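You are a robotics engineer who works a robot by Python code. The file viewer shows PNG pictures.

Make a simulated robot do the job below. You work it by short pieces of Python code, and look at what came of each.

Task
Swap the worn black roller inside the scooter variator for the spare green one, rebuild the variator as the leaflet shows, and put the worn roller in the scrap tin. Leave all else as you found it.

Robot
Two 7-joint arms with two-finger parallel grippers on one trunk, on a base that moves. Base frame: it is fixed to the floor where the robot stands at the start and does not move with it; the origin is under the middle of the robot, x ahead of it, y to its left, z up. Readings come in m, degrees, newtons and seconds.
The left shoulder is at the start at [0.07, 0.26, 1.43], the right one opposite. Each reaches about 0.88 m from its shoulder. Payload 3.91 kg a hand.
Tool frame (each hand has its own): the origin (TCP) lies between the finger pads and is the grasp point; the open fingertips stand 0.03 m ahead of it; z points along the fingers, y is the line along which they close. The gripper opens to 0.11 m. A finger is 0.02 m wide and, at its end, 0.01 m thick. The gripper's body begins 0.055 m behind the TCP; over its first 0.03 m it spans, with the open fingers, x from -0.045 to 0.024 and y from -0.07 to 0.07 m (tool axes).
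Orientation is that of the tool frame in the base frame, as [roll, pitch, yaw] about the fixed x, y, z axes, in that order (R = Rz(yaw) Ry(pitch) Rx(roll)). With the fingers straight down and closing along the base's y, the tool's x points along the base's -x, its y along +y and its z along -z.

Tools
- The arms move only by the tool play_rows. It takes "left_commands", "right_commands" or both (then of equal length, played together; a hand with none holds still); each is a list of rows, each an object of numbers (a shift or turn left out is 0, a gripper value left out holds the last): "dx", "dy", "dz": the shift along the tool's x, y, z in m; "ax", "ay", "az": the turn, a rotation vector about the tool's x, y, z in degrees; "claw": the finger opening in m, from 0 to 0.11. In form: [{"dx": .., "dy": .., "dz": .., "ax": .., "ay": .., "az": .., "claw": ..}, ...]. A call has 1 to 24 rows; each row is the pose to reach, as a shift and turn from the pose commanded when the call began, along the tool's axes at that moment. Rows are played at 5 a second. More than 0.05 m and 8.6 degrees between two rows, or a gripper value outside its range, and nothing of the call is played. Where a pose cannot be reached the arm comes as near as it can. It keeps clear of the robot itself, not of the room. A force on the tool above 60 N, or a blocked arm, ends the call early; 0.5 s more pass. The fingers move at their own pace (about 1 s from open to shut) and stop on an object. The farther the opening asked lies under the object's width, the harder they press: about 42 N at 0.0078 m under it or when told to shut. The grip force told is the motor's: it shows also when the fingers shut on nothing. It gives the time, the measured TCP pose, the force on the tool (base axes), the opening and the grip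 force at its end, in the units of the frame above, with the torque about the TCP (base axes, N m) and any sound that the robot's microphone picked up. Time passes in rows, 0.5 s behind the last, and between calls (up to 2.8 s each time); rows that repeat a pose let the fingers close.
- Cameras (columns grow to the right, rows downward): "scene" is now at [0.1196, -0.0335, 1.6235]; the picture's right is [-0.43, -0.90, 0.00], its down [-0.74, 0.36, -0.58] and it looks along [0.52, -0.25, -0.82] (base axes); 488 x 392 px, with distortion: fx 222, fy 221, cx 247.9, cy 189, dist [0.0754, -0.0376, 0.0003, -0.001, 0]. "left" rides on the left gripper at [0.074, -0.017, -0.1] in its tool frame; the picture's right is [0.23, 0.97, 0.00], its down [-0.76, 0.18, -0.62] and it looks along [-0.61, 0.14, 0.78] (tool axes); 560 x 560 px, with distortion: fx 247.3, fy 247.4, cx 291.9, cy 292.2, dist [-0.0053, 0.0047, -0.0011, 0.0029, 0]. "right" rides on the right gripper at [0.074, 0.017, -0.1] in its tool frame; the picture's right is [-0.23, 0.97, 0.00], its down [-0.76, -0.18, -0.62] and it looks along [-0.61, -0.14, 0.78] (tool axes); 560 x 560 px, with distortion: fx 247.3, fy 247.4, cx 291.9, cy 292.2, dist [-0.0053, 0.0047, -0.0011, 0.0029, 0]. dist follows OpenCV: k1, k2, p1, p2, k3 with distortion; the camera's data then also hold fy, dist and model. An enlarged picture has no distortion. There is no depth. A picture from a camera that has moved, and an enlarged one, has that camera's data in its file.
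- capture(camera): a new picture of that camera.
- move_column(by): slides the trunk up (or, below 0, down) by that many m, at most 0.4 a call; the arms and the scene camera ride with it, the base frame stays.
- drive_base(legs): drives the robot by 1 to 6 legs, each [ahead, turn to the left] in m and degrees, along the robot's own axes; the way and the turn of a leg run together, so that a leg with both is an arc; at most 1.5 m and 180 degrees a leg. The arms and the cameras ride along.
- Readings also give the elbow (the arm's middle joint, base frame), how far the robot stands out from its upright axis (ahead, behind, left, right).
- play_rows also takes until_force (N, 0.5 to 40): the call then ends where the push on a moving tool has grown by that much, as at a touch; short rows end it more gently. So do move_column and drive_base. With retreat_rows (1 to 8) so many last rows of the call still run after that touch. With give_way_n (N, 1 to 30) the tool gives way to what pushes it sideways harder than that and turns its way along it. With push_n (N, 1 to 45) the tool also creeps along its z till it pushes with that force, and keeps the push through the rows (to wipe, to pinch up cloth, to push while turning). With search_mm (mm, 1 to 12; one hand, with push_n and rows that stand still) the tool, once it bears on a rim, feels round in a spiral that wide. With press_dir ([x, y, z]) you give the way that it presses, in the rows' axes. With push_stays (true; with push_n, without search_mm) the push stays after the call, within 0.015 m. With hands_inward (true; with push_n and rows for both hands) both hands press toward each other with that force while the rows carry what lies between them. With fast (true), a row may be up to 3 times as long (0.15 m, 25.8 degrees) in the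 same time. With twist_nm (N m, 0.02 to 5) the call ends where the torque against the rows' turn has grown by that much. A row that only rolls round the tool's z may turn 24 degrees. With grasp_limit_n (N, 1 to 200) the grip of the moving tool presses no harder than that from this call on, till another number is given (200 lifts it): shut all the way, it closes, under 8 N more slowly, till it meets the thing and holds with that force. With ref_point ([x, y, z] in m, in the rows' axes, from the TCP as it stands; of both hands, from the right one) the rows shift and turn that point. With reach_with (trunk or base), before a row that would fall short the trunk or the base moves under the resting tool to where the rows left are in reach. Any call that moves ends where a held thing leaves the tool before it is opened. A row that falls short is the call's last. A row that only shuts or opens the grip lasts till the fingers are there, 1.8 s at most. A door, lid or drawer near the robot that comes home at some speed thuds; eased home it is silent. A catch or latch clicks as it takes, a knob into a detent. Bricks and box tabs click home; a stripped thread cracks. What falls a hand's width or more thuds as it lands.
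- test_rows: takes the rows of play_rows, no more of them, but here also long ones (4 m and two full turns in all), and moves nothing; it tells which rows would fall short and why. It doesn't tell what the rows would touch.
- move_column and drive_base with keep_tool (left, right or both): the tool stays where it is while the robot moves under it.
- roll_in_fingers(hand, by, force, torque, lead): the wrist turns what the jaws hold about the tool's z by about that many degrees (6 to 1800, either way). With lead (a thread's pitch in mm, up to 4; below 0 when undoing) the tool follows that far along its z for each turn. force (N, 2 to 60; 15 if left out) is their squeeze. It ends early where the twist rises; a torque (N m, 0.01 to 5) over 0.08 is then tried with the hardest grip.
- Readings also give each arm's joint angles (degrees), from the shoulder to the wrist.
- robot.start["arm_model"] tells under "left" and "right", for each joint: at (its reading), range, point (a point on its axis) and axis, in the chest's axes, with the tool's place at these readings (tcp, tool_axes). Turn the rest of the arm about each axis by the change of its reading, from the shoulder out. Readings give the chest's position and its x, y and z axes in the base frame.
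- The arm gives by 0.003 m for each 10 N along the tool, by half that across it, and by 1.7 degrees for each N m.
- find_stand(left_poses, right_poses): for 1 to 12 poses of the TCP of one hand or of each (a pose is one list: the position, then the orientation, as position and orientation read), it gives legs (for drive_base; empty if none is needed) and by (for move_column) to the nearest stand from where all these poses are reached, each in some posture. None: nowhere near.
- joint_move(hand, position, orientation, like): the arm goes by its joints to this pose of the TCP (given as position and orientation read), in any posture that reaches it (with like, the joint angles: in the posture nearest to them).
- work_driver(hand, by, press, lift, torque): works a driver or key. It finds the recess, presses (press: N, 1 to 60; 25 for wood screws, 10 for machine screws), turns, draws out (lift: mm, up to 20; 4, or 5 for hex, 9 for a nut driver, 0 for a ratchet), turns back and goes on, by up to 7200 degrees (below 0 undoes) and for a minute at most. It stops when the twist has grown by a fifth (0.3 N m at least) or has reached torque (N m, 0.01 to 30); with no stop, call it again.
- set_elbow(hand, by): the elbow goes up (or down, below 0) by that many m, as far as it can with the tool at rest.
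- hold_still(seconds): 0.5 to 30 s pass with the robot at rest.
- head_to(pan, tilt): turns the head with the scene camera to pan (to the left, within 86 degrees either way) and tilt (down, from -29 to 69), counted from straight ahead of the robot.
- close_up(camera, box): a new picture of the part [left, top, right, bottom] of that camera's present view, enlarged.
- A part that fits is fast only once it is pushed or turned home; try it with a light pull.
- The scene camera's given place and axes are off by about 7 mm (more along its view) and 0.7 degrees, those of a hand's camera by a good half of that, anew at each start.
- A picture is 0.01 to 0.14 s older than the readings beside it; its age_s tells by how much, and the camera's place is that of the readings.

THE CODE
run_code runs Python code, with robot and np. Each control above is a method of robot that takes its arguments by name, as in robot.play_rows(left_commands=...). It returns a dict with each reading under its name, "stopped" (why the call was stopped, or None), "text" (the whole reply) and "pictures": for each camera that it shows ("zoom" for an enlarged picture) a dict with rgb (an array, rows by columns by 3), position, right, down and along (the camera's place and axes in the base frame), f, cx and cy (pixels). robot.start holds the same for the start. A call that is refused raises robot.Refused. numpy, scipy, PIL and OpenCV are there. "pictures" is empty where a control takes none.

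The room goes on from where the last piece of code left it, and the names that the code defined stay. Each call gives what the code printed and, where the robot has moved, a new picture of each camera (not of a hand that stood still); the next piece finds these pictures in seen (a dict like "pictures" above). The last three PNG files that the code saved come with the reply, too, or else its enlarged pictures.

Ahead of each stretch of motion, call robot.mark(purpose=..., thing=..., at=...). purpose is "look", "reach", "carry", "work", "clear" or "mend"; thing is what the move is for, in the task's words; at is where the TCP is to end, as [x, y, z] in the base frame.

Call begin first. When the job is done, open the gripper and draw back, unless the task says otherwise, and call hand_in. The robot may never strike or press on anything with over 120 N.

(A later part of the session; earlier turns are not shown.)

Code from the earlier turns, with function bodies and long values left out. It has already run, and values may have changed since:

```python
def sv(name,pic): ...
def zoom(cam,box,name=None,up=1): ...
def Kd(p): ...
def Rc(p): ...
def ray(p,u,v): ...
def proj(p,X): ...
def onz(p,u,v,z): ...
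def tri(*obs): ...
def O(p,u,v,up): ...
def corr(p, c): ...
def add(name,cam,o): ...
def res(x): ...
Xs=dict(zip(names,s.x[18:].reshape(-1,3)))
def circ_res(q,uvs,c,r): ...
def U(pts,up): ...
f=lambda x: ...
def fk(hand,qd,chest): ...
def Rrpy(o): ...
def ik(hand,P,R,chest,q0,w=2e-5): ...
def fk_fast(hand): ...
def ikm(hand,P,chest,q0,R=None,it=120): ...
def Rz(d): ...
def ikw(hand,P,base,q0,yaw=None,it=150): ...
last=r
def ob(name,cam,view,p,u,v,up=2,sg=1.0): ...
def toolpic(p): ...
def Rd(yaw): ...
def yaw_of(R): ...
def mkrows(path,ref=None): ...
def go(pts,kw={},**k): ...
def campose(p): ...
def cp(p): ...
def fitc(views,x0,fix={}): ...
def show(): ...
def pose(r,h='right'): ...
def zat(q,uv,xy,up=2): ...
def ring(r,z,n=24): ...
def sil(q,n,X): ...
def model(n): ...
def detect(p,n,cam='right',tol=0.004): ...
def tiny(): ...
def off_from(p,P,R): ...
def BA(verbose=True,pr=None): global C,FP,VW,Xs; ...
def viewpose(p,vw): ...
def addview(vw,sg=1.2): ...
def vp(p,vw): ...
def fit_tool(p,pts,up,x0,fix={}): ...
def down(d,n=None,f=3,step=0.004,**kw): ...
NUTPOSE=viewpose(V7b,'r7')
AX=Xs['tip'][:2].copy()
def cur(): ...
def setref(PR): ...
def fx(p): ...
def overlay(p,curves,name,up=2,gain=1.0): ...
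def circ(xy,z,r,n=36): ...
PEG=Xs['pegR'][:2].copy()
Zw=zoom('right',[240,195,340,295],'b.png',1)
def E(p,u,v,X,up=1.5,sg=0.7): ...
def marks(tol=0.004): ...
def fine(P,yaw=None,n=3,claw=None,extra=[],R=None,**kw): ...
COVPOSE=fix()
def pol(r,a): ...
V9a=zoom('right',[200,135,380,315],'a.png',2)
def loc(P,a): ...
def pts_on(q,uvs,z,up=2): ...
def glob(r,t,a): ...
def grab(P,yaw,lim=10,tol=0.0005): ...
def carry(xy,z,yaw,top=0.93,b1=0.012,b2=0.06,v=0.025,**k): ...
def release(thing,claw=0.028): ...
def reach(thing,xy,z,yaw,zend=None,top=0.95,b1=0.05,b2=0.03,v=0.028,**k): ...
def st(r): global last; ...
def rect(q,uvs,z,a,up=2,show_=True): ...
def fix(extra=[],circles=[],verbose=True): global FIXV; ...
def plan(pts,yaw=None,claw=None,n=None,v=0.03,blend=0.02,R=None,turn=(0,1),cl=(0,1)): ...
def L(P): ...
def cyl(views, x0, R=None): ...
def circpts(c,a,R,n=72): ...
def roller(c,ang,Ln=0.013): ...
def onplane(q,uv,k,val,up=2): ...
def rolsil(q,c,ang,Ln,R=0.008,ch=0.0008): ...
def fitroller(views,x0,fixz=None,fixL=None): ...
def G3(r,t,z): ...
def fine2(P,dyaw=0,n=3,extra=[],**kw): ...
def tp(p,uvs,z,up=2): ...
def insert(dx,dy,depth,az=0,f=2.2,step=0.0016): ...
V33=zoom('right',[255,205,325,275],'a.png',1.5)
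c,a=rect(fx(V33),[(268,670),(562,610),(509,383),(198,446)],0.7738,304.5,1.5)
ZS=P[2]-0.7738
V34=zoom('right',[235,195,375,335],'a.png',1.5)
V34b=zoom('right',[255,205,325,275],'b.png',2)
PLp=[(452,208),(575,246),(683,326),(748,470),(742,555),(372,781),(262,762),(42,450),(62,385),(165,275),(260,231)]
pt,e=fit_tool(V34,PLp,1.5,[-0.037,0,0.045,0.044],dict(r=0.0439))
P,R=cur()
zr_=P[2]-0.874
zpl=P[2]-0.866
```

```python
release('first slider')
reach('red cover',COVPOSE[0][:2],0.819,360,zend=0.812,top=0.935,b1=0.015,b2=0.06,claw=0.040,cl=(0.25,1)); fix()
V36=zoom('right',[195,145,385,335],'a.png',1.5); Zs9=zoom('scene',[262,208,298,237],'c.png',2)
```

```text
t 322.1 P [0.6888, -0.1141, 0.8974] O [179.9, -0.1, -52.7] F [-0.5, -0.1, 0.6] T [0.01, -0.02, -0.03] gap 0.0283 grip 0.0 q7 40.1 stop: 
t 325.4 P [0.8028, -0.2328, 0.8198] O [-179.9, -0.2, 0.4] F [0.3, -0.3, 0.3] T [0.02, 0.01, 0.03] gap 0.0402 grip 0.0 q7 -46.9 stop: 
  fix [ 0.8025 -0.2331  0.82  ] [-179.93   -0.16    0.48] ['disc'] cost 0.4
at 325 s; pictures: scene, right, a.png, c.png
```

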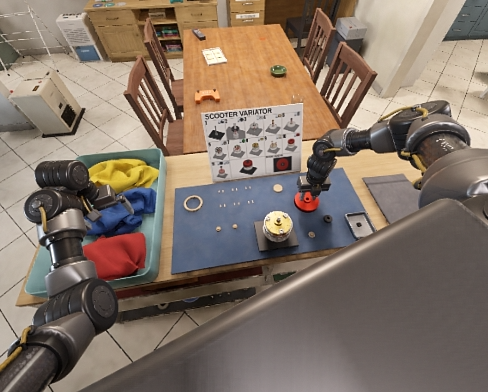

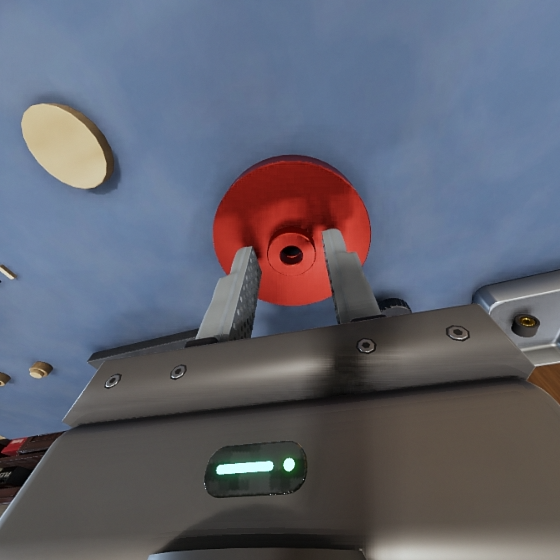

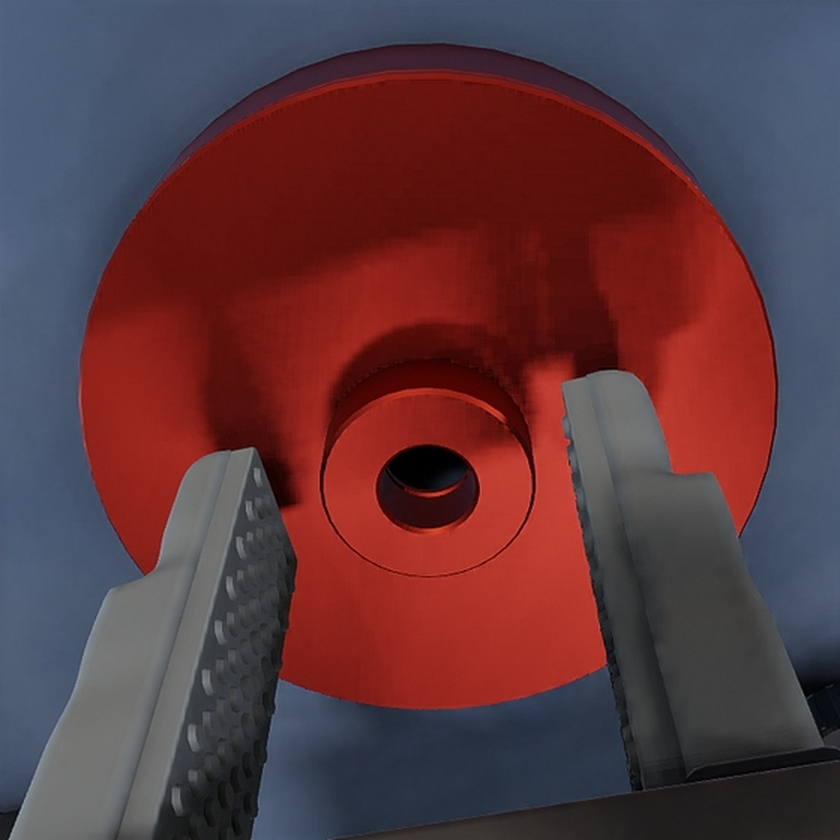

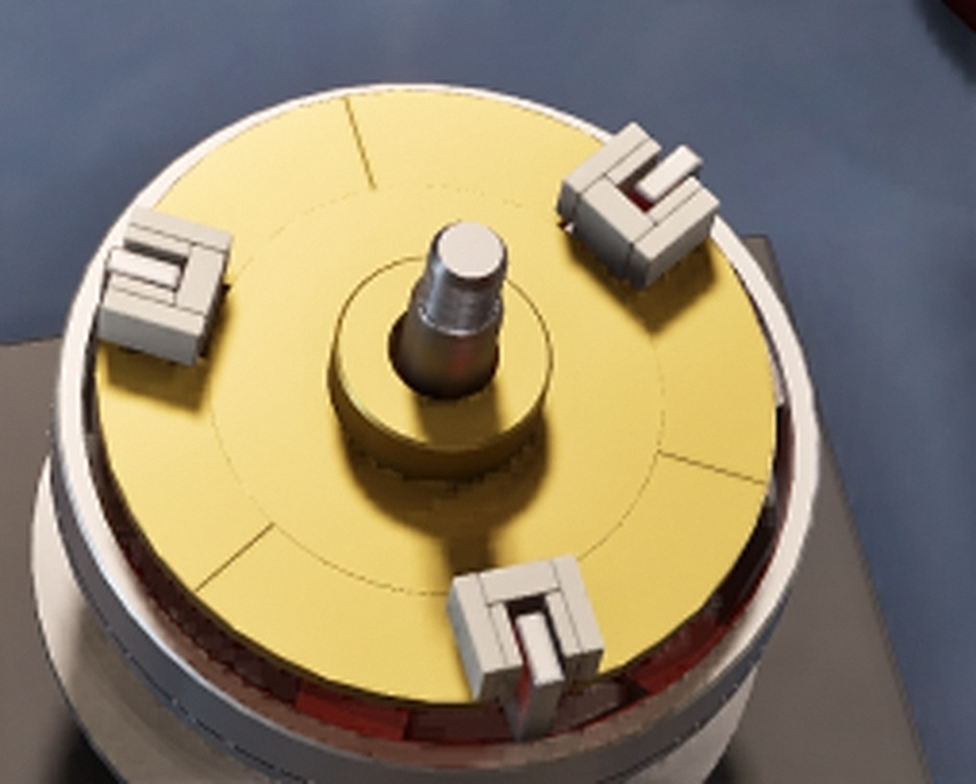

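```python
cc,e=fit_tool(V36,[(430,78),(83,380),(775,380),(430,708),(170,172),(695,188),(738,535),(603,665),(283,680),(140,572)],1.5,[0,0,0.04,0.05],dict(r=0.0494)); print(cc,e)
hc,e=fit_tool(V36,[(428,396),(324,482),(532,482),(428,575),(355,422),(502,422),(355,547),(502,547)],1.5,[0,0,0.03,0.0142],dict(z=cc[2]-0.010)); print(hc,e)
P,R=cur(); tg=P+R@np.array([hc[0],hc[1],cc[2]-0.0322]); print(tg)
fine2(tg,n=3,extra=[0.0],grasp_limit_n=25); fix()
assert 0.027<last['right_finger_gap']<0.031
robot.mark(purpose='carry',thing='red cover',at=[float(AX[0]),float(AX[1]),0.910])
carry(AX,0.9575,360,top=0.978,b1=0.06,b2=0.012,v=0.026); fix()
V37=zoom('right',[185,70,395,330],'a.png',2)
```

```text
[-0.0009  0.0006  0.0382  0.0494] 0.00025
[-0.0011  0.0007  0.0282  0.0142] 0.0001
[ 0.8014 -0.2338  0.814 ]
t 327.2 P [0.8014, -0.234, 0.8134] O [-179.9, -0.1, 0.4] F [0.3, -0.2, 0.3] T [-0.02, 0.0, -0.03] gap 0.0288 grip 23.8 q7 -47.2 stop: 
  fix [ 0.8014 -0.2342  0.8138] [-179.92   -0.08    0.44] [] cost 0.0
t 331.3 P [0.6667, -0.0829, 0.9568] O [-179.9, -0.2, 0.0] F [-0.4, -0.1, -0.5] T [0.0, -0.01, 0.03] gap 0.0288 grip 23.7 q7 4.8 stop: 
  fix [ 0.6655 -0.0833  0.9565] [-179.89   -0.22    0.  ] ['b9', 'b10', 'b11', 'pegL1', 'pegL2'] cost 1.6
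at 331 s; pictures: scene, right, a.png
```

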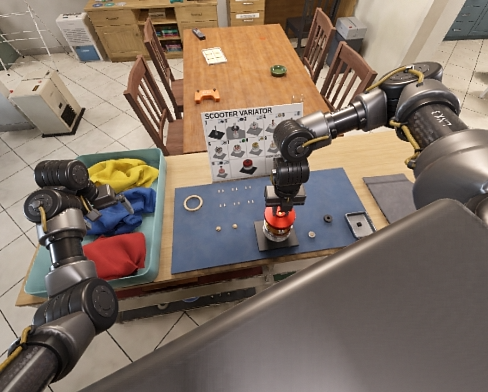

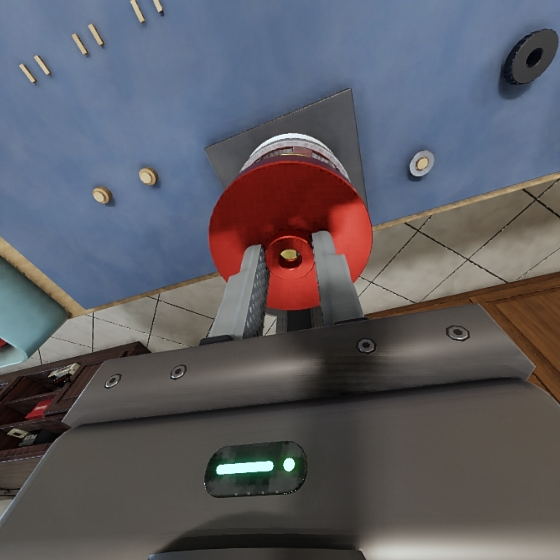

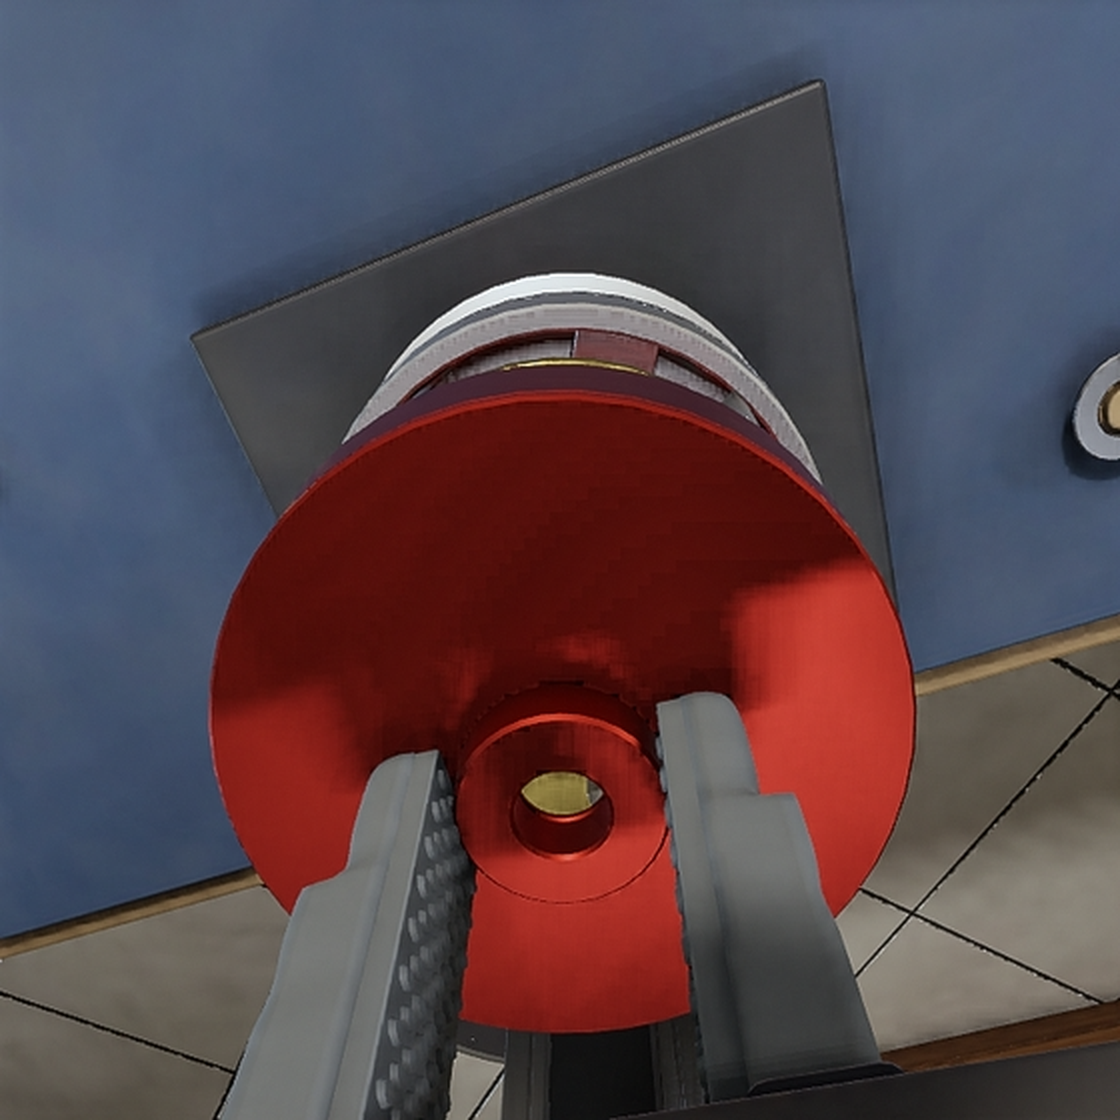

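```python
P,R=fix([E(V37,192,337,Xs['cFL'],2,1.5),E(V37,823,81,Xs['cFR'],2,1.5)])
cc,e=fit_tool(V37,[(560,400),(212,720),(913,720),(565,1032),(300,505),(835,520),(836,915),(690,1010),(463,1020),(290,912)],2,[0,0,0.03,0.05],dict(z=0.032)); print(cc,e)
hc,e=fit_tool(V37,[(562,722),(460,810),(667,810),(563,902),(490,748),(637,748),(490,876),(637,876)],2,[0,0,0.03,0.0142],dict(z=0.022)); print(hc,e)
off=0.0003*np.array([np.cos(np.radians(307)),np.sin(np.radians(307))])
tg=AX+off-(R@np.array([hc[0],hc[1],0.032]))[:2]; print(tg)
path=[(np.r_[tg,z],R,None) for z in (0.955,0.951,0.946,0.941,0.937,0.934,0.931,0.928,0.926,0.925)]
st(robot.play_rows(right_commands=mkrows(path),until_force=4)); fix()
V38=zoom('right',[245,210,335,300],'a.png',1.5)
```

```text
fix [ 0.6655 -0.0832  0.9564] [-179.89   -0.22   -0.02] ['b9', 'b10', 'b11', 'pegL1', 'pegL2'] cost 2.7
[0.0001 0.0001 0.032  0.0491] 0.00014
[-0.      0.0003  0.022   0.0141] 6e-05
[ 0.6654 -0.0837]
t 333.6 P [0.6656, -0.0837, 0.9252] O [-179.9, -0.2, -0.1] F [0.8, 0.1, -0.9] T [-0.03, 0.05, 0.0] gap 0.0288 grip 23.7 q7 0.4 stop: 
  fix [ 0.6657 -0.0835  0.9251] [-179.93   -0.24   -0.07] ['b9', 'b10', 'pegL1', 'pegL2'] cost 0.7
at 334 s; pictures: scene, right, a.png
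```

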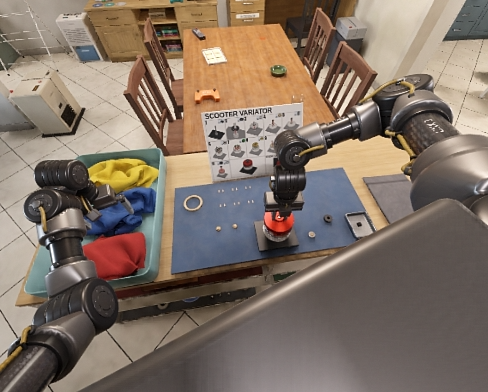

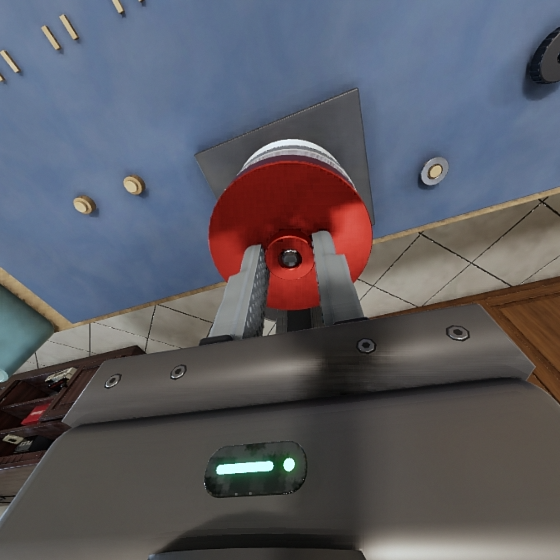

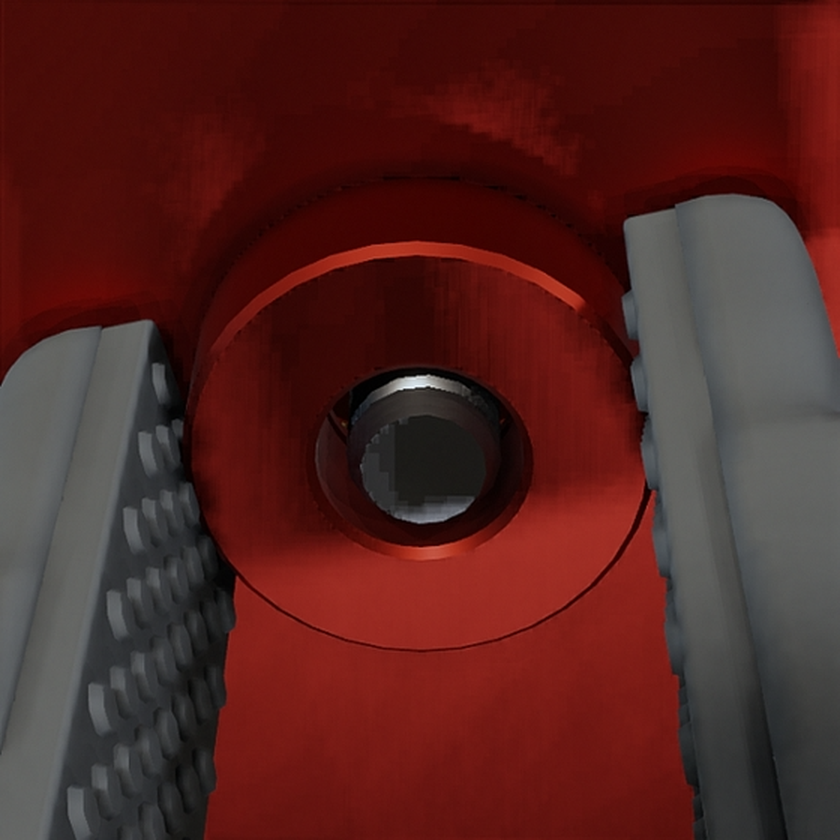

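```python
insert(-0.0002,0.0004,0.018,f=3.5,step=0.002); P,R=fix()
V39=zoom('right',[230,195,350,315],'a.png',1.5)
```

```text
t 336.2 P [0.6656, -0.0818, 0.9101] O [-179.9, -0.1, 0.0] F [0.5, 0.0, 1.0] T [0.01, 0.0, -0.03] gap 0.0288 grip 24.4 q7 -1.8 stop: stopped in row 10 (right hand): the force on the tool changed by as much as was asked; the
  fix [ 0.6656 -0.0833  0.91  ] [-179.96   -0.11   -0.02] ['b9', 'b10', 'pegL1', 'pegL2'] cost 0.8
at 336 s; pictures: scene, right, a.png
```

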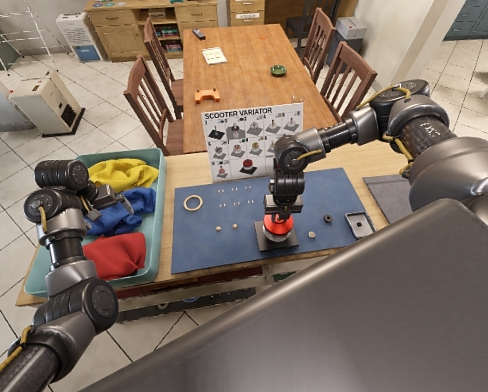

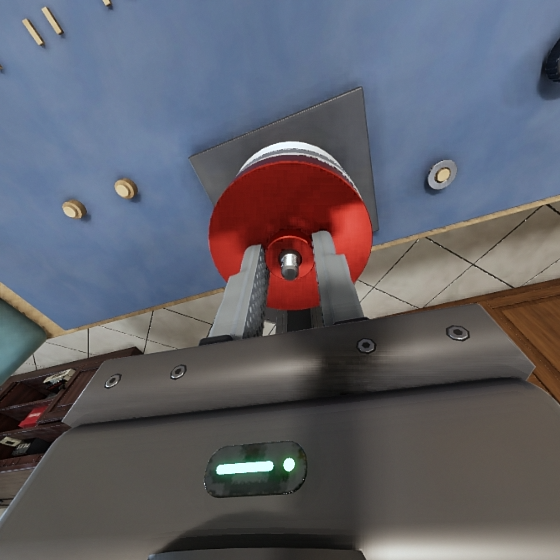

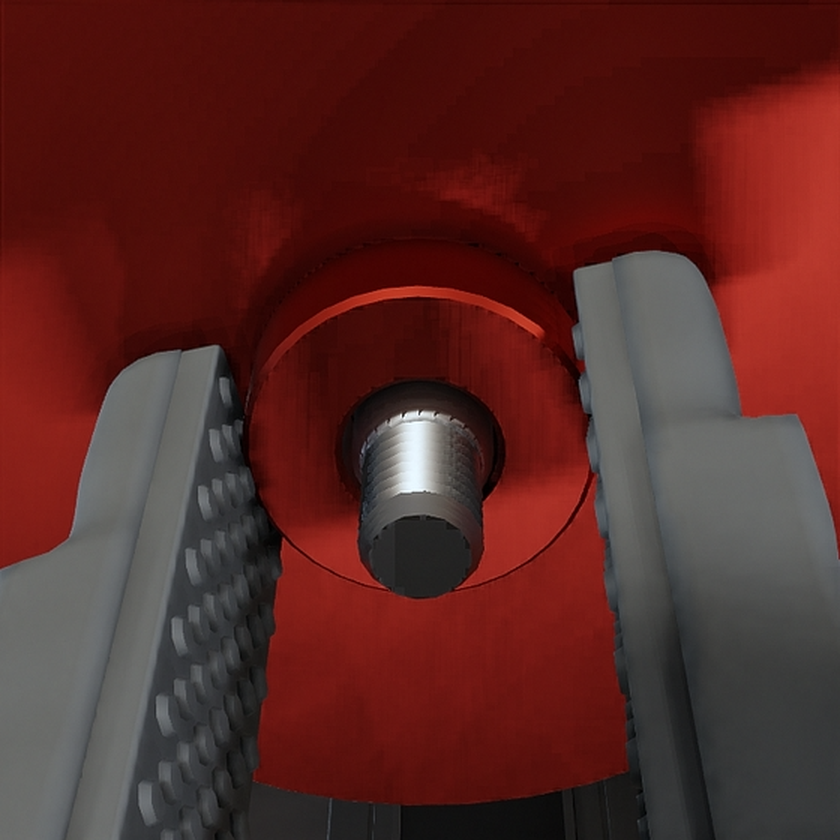

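```python
release('red cover',0.040)
reach('washer',PEG,0.806,360,zend=0.799,top=0.95,b1=0.015,b2=0.06,claw=0.034,cl=(0.3,1),v=0.024); fix()
V40=zoom('right',[245,200,335,290],'a.png',1.5); V40b=zoom('right',[380,10,520,150],'b.png',1)
```

```text
t 337.0 P [0.6646, -0.0848, 0.9094] O [-179.9, -0.2, -0.1] F [-0.1, 0.7, -0.5] T [0.02, 0.0, -0.02] gap 0.0396 grip 0.1 q7 -1.7 stop: 
t 340.8 P [0.653, -0.2216, 0.8061] O [-179.9, -0.1, 0.0] F [-0.8, 0.0, 0.4] T [-0.01, -0.03, 0.01] gap 0.0337 grip 0.1 q7 -33.3 stop: 
  fix [ 0.6524 -0.2209  0.8061] [-179.9    -0.1     0.02] [] cost 0.0
at 341 s; pictures: scene, right, a.png, b.png
```

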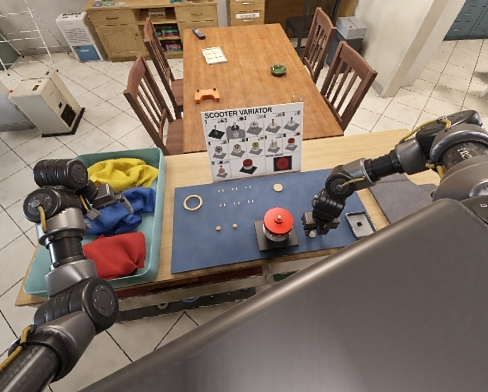

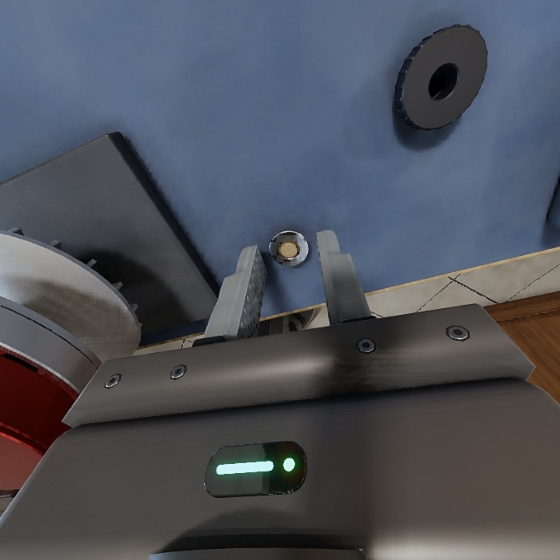

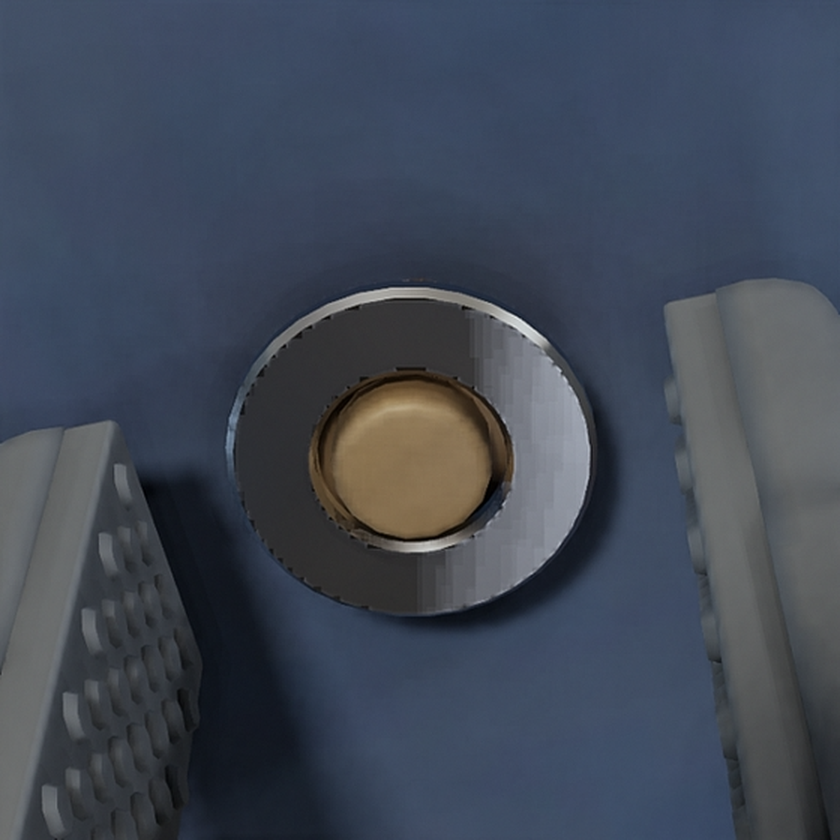

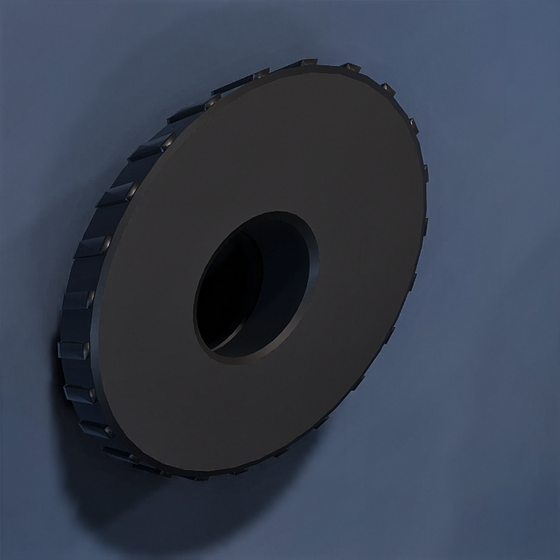

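```python
w0,e=fit_tool(Zw,[(277,231),(171,325),(388,325),(281,423),(205,255),(355,257),(205,396),(357,396)],1,[0,0,0.028,0.0119],dict(z=0.028)); print('as set down',w0,e)
w1,e=fit_tool(V40,[(412,298),(234,455),(590,455),(412,613),(288,340),(538,343),(287,568),(538,568)],1.5,[0,0,0.034,0.0119],dict(r=w0[3])); print('now',w1,e)
P,R=cur(); dz=np.clip(w1[2]-0.028,0.0055,0.0072)+0.0006; w1,e=fit_tool(V40,[(412,298),(234,455),(590,455),(412,613),(288,340),(538,343),(287,568),(538,568)],1.5,[0,0,0.034,0.0119],dict(z=0.028+dz-0.0006)); print(w1,dz)
fine2(P+R@np.array([w1[0],w1[1],dz]),n=3,extra=[0.0],grasp_limit_n=10); fix()
assert 0.020<last['right_finger_gap']<0.0255
robot.mark(purpose='carry',thing='washer',at=[float(AX[0]),float(AX[1]),0.918])
st(robot.play_rows(right_commands=[dict(dz=-0.002),dict(dz=-0.006)])); fix()
V41=zoom('right',[245,200,335,290],'a.png',1.5)
```

```text
as set down [0.0003 0.0001 0.028  0.0118] 8e-05
now [ 0.0008 -0.0003  0.033   0.0118] 4e-05
[ 0.0006 -0.0004  0.0335  0.0119] 0.0060999999999999995
t 342.9 P [0.6535, -0.221, 0.7998] O [-179.9, 0.0, -0.1] F [-1.4, 0.7, 0.2] T [0.0, 0.02, 0.04] gap 0.0228 grip 11.8 q7 -33.9 stop: 
  fix [ 0.6533 -0.2206  0.8008] [-179.9     0.02   -0.07] [] cost 0.0
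t 343.7 P [0.6521, -0.2209, 0.8053] O [-179.9, 0.0, 0.0] F [-0.9, -0.2, -0.6] T [-0.04, -0.01, -0.02] gap 0.0228 grip 11.8 q7 -33.3 stop: 
  fix [ 0.6519 -0.2205  0.8063] [-179.91   -0.04    0.01] [] cost 0.0
at 344 s; pictures: scene, right, a.png
```

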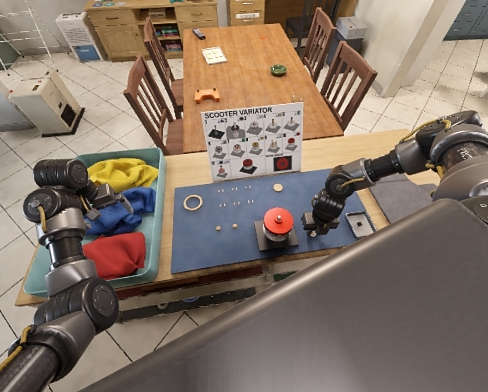

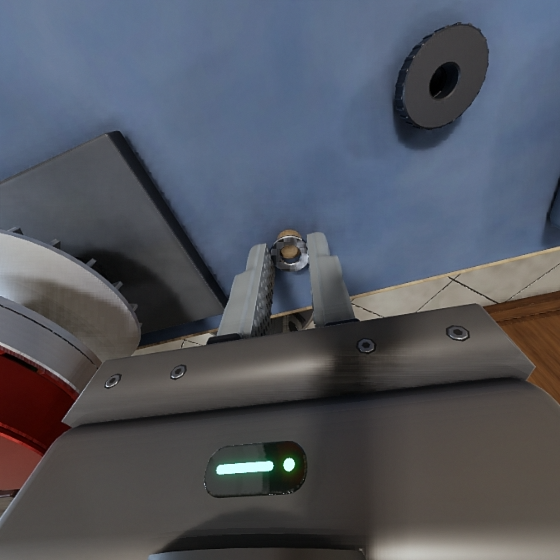

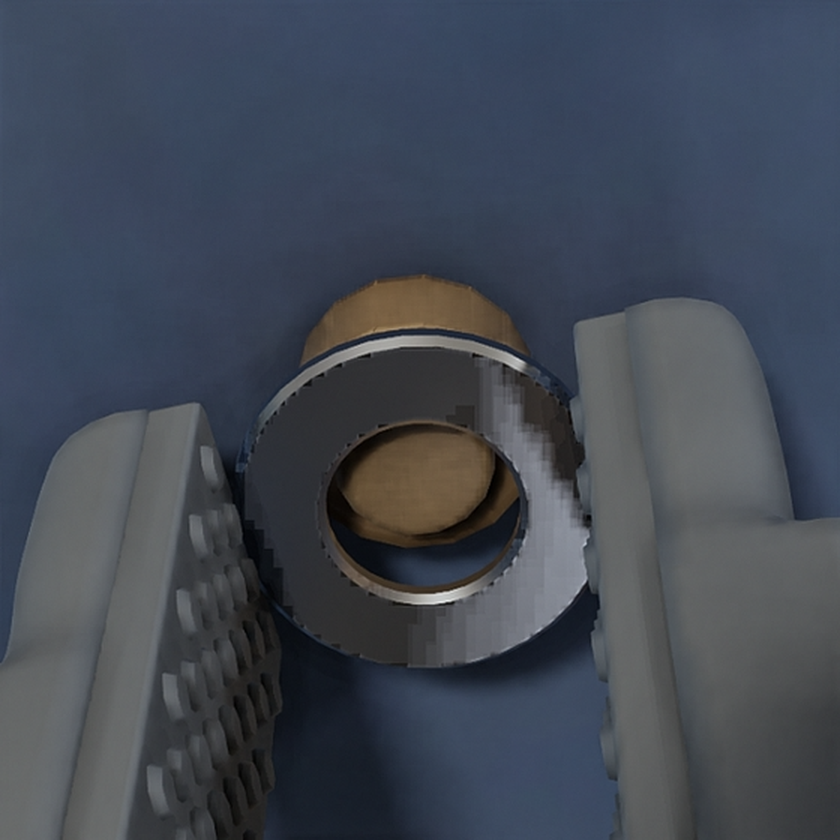

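```python
w2,e=fit_tool(V41,[(420,347),(245,490),(422,667),(295,390),(548,392),(295,623),(550,620)],1.5,[0,0,0.028,0.0119],dict(z=0.0277)); print(w2,e)
carry(AX,0.9365,360,top=0.958,b1=0.05,b2=0.012,v=0.022); fix()
V42=zoom('right',[245,200,335,290],'a.png',1.5)
```

```text
[-0.0002  0.0002  0.0277  0.0118] 0.00013
t 347.6 P [0.6672, -0.0824, 0.9353] O [-179.9, 0.0, -0.1] F [0.3, 0.0, 0.6] T [-0.01, 0.01, 0.02] gap 0.0228 grip 11.8 q7 1.9 stop: 
  fix [ 0.667  -0.0831  0.9357] [-179.99    0.02   -0.1 ] ['b9', 'b10', 'pegL1', 'pegL2', 'pegR'] cost 3.4
at 348 s; pictures: scene, right, a.png
```

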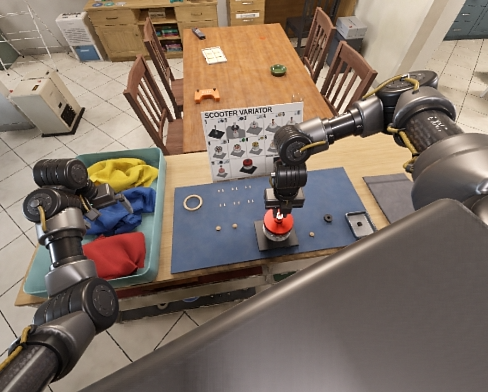

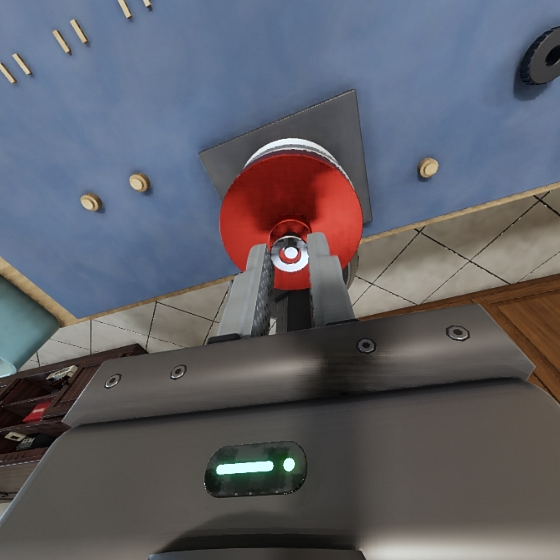

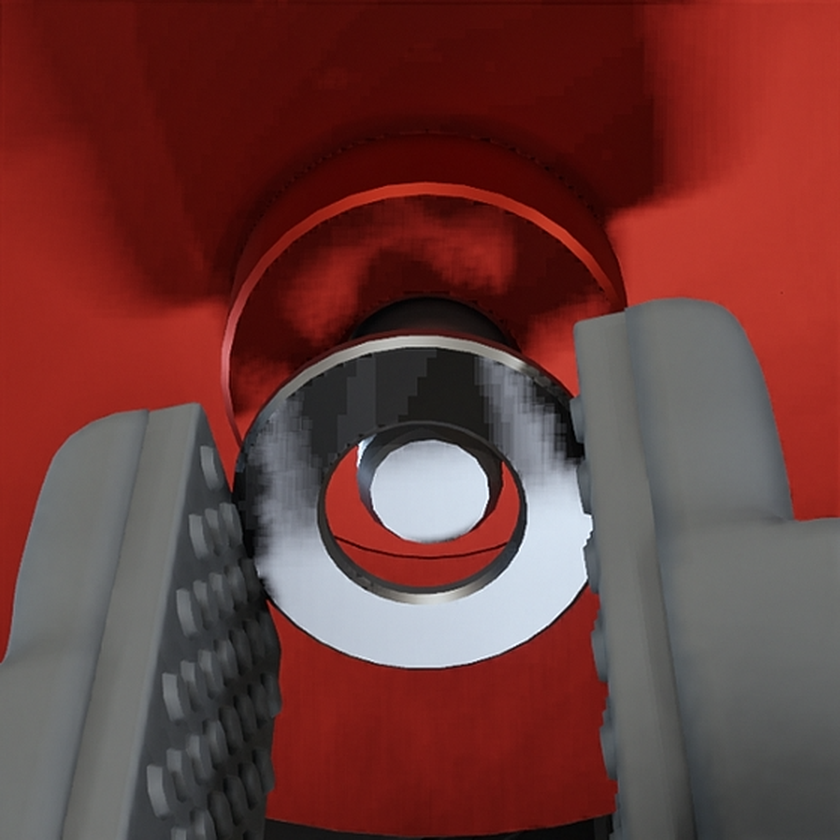

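```python
P,R=fix([E(V42,430,491,Xs['tip'])]); t_=R.T@(Xs['tip']-P); print(t_)
insert(t_[0]-w2[0],t_[1]-w2[1],0.0195,f=2.0,step=0.002); fix()
V43=zoom('right',[245,200,335,290],'a.png',1.5)
```

```text
fix [ 0.6668 -0.0834  0.9359] [-179.96   -0.01   -0.11] ['b9', 'b10', 'pegL1', 'pegL2', 'pegR'] cost 4.5
[-0.0015  0.0003  0.033 ]
t 350.3 P [0.6648, -0.0836, 0.9193] O [-179.9, 0.0, 0.0] F [0.8, 0.0, 0.4] T [0.0, -0.01, 0.01] gap 0.0228 grip 11.5 q7 -0.1 stop: stopped in row 11 (right hand): the force on the tool changed by as much as was asked; the
  fix [ 0.6646 -0.084   0.9197] [-179.94   -0.02   -0.07] ['b9', 'b10', 'pegL1', 'pegL2', 'pegR'] cost 2.1
at 350 s; pictures: scene, right, a.png
```

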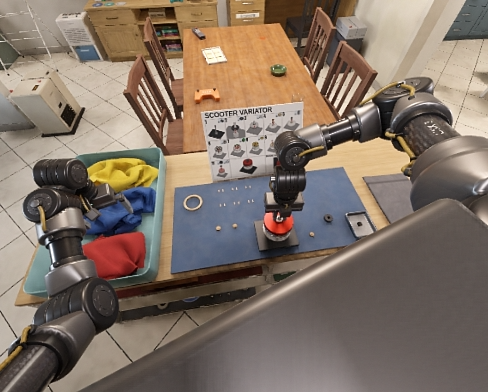

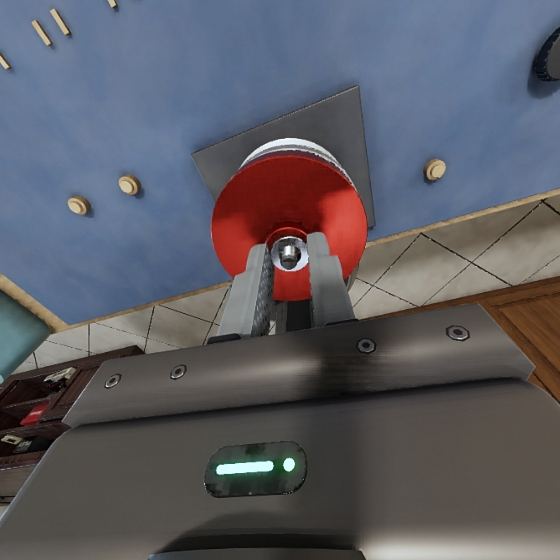

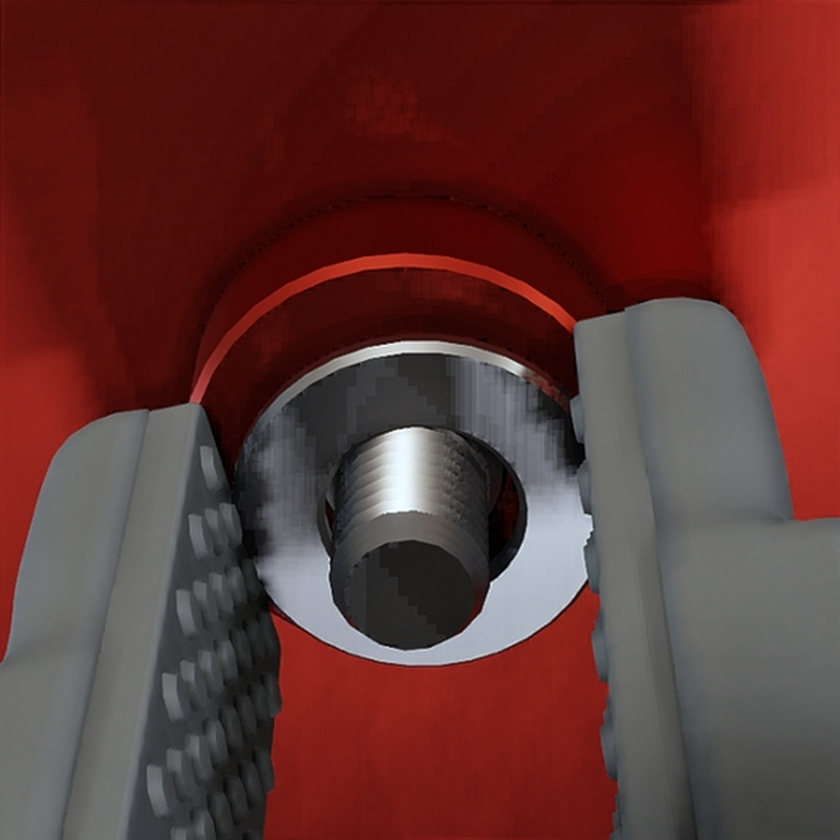

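```python
P,R=fix([E(V43,410,594,Xs['tip'])],[(V43,[(408,267),(290,305),(530,305),(215,385)],1.5,AX,0.888,0.0142)]); t_=R.T@(np.r_[AX,0.889]-P); print(t_)
w3,e=fit_tool(V43,[(420,353),(245,490),(422,665),(295,396),(548,398),(295,621),(550,618)],1.5,[0,0,0.028,0.0119],dict(z=0.0277)); print(w3,e)
dx,dy=(t_[:2]-w3[:2])*0.85
st(robot.play_rows(right_commands=[dict(dx=float(dx),dy=float(dy),dz=z) for z in (-0.0003,0.0003,0.001,0.0017,0.0024,0.003)],until_force=2.0)); fix()
V44=zoom('right',[245,200,335,290],'a.png',1.5)
```

```text
fix [ 0.6645 -0.084   0.9198] [-179.95   -0.03   -0.08] ['b9', 'b10', 'pegL1', 'pegL2', 'pegR'] cost 3.0
[ 0.0008 -0.0003  0.0308]
[-0.0003  0.0001  0.0277  0.0116] 6e-05
t 352.2 P [0.6661, -0.0836, 0.9188] O [-179.9, 0.0, 0.0] F [0.2, -1.2, 0.8] T [-0.04, 0.02, 0.01] gap 0.0229 grip 11.7 q7 -0.5 stop: stopped in row 6 (right hand): the force on the tool changed by as much as was asked; the 
  fix [ 0.666  -0.0833  0.9181] [-179.94   -0.01   -0.06] ['b9', 'b10', 'pegL1', 'pegL2', 'pegR'] cost 2.3
at 352 s; pictures: scene, a.png
```

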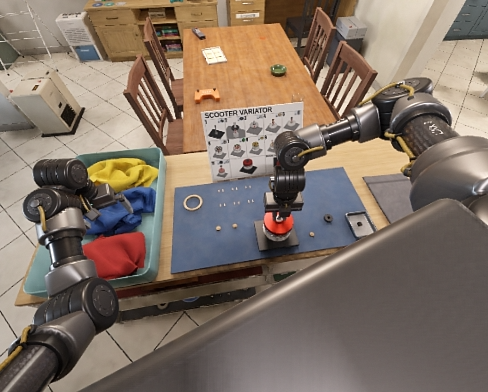

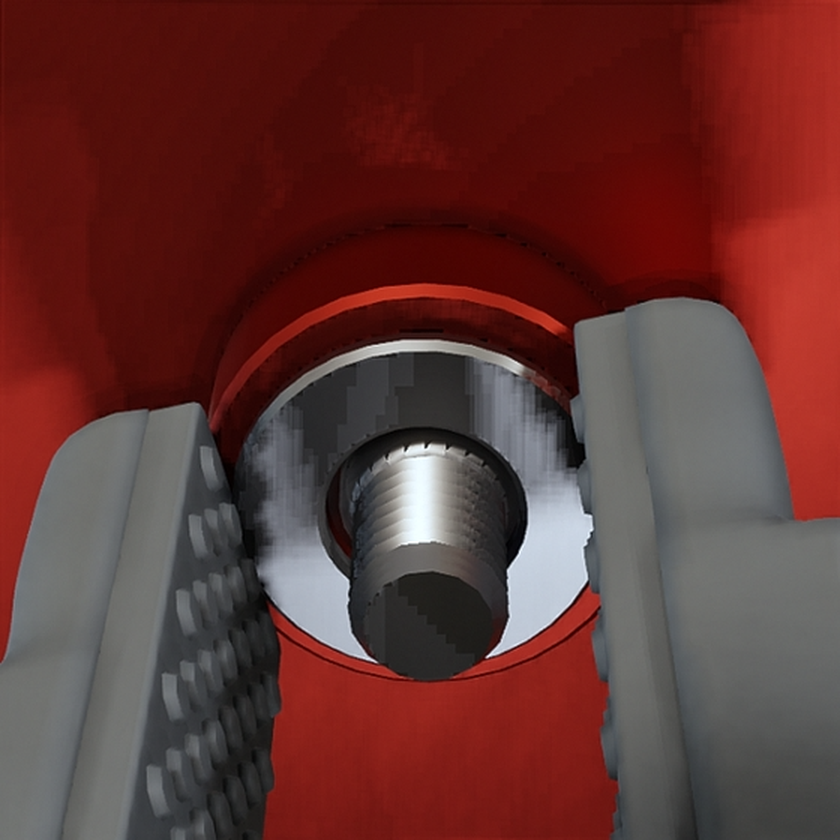

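```python
release('washer',0.034)
Z=zoom('right',[245,200,335,290],'b.png',1)
reach('variator nut',NUTPOSE[0][:2],0.806,400,zend=0.797,top=0.952,b1=0.012,b2=0.07,claw=0.044,cl=(0.2,1),v=0.027); fix()
V45=zoom('right',[240,195,340,295],'a.png',1.5)
```

```text
t 353.0 P [0.6664, -0.0836, 0.9186] O [-179.9, 0.0, 0.0] F [-0.3, -0.3, -0.4] T [0.0, 0.01, -0.01] gap 0.0337 grip 0.1 q7 -0.6 stop: 
t 357.2 P [0.7159, -0.3, 0.8071] O [179.6, 0.1, 40.0] F [0.3, -0.2, 0.1] T [0.01, -0.02, 0.01] gap 0.0435 grip 0.0 q7 -85.4 stop: 
  fix [ 0.7152 -0.3008  0.8071] [179.65   0.12  40.03] [] cost 0.0
at 357 s; pictures: scene, right, b.png, a.png
```

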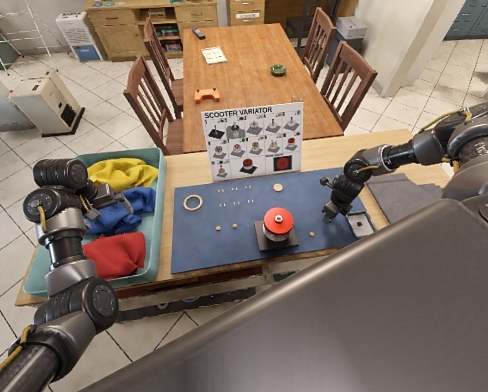

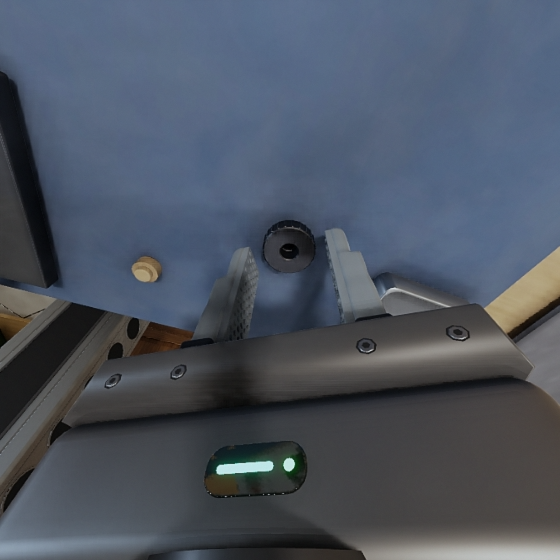

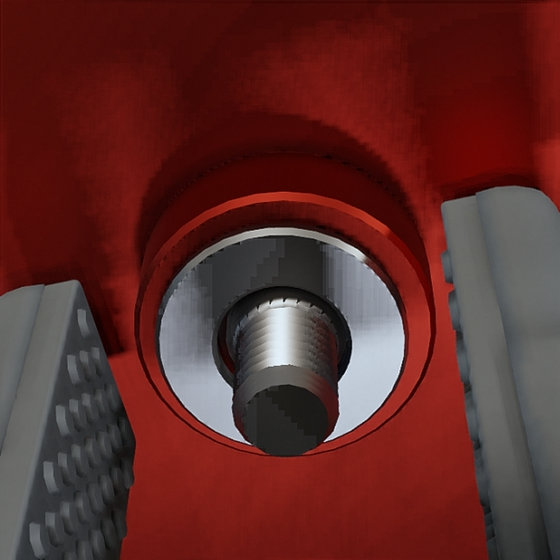

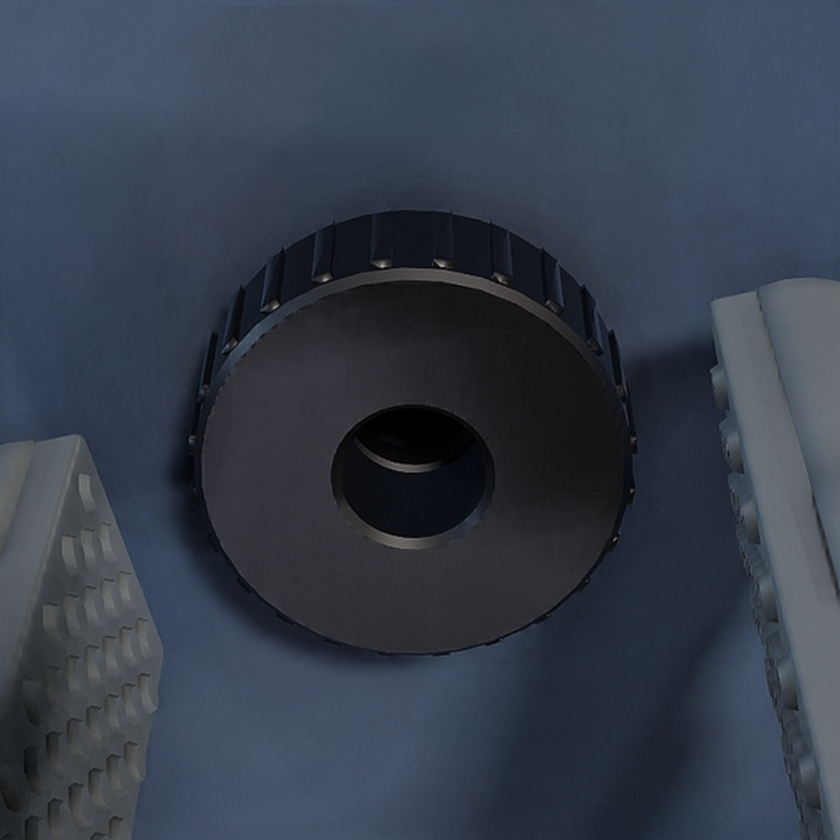

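```python
NP=[(412,281),(202,470),(624,470),(413,653),(266,332),(560,332),(264,598),(563,598)]
print(fit_tool(V45,NP,1.5,[0,0,0.029,0.0153],dict(r=0.0153)))
n1,e=fit_tool(V45,NP,1.5,[0,0,0.029,0.0153],dict(z=0.0288)); print(n1,e)
P,R=cur(); fine2(P+R@np.array([n1[0],n1[1],0.0098]),n=4,extra=[0.0],grasp_limit_n=25); fix()
assert 0.029<last['right_finger_gap']<0.033
HN=zoom('right',[240,205,340,305],'b.png',1.5)
robot.mark(purpose='carry',thing='variator nut',at=[float(AX[0]),float(AX[1]),0.930])
carry(AX,0.9415,450,top=0.965,b1=0.06,b2=0.012,v=0.026,turn=(0.1,0.9)); fix()
V46=zoom('right',[190,55,390,315],'a.png',2)
```

```text
(array([ 0.0008, -0.0003,  0.0301,  0.0153]), 4e-05)
[ 0.0015 -0.0001  0.0288  0.0152] 4e-05
t 359.7 P [0.7165, -0.2993, 0.7965] O [179.6, 0.1, 40.0] F [-0.7, 0.0, -0.3] T [0.02, -0.02, 0.0] gap 0.0307 grip 24.1 q7 -85.7 stop: 
  fix [ 0.7164 -0.2997  0.797 ] [179.68   0.05  40.03] [] cost 0.0
t 364.3 P [0.6672, -0.0841, 0.9424] O [-179.8, -0.1, 90.1] F [-0.4, -0.2, -1.1] T [0.01, 0.01, 0.0] gap 0.0307 grip 24.5 q7 -86.9 stop: 
  fix [ 0.6664 -0.0837  0.9422] [-179.7    -0.18   90.07] ['b11', 'b12', 'pegR', 'disc'] cost 0.7
at 364 s; pictures: scene, right, b.png, a.png
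```

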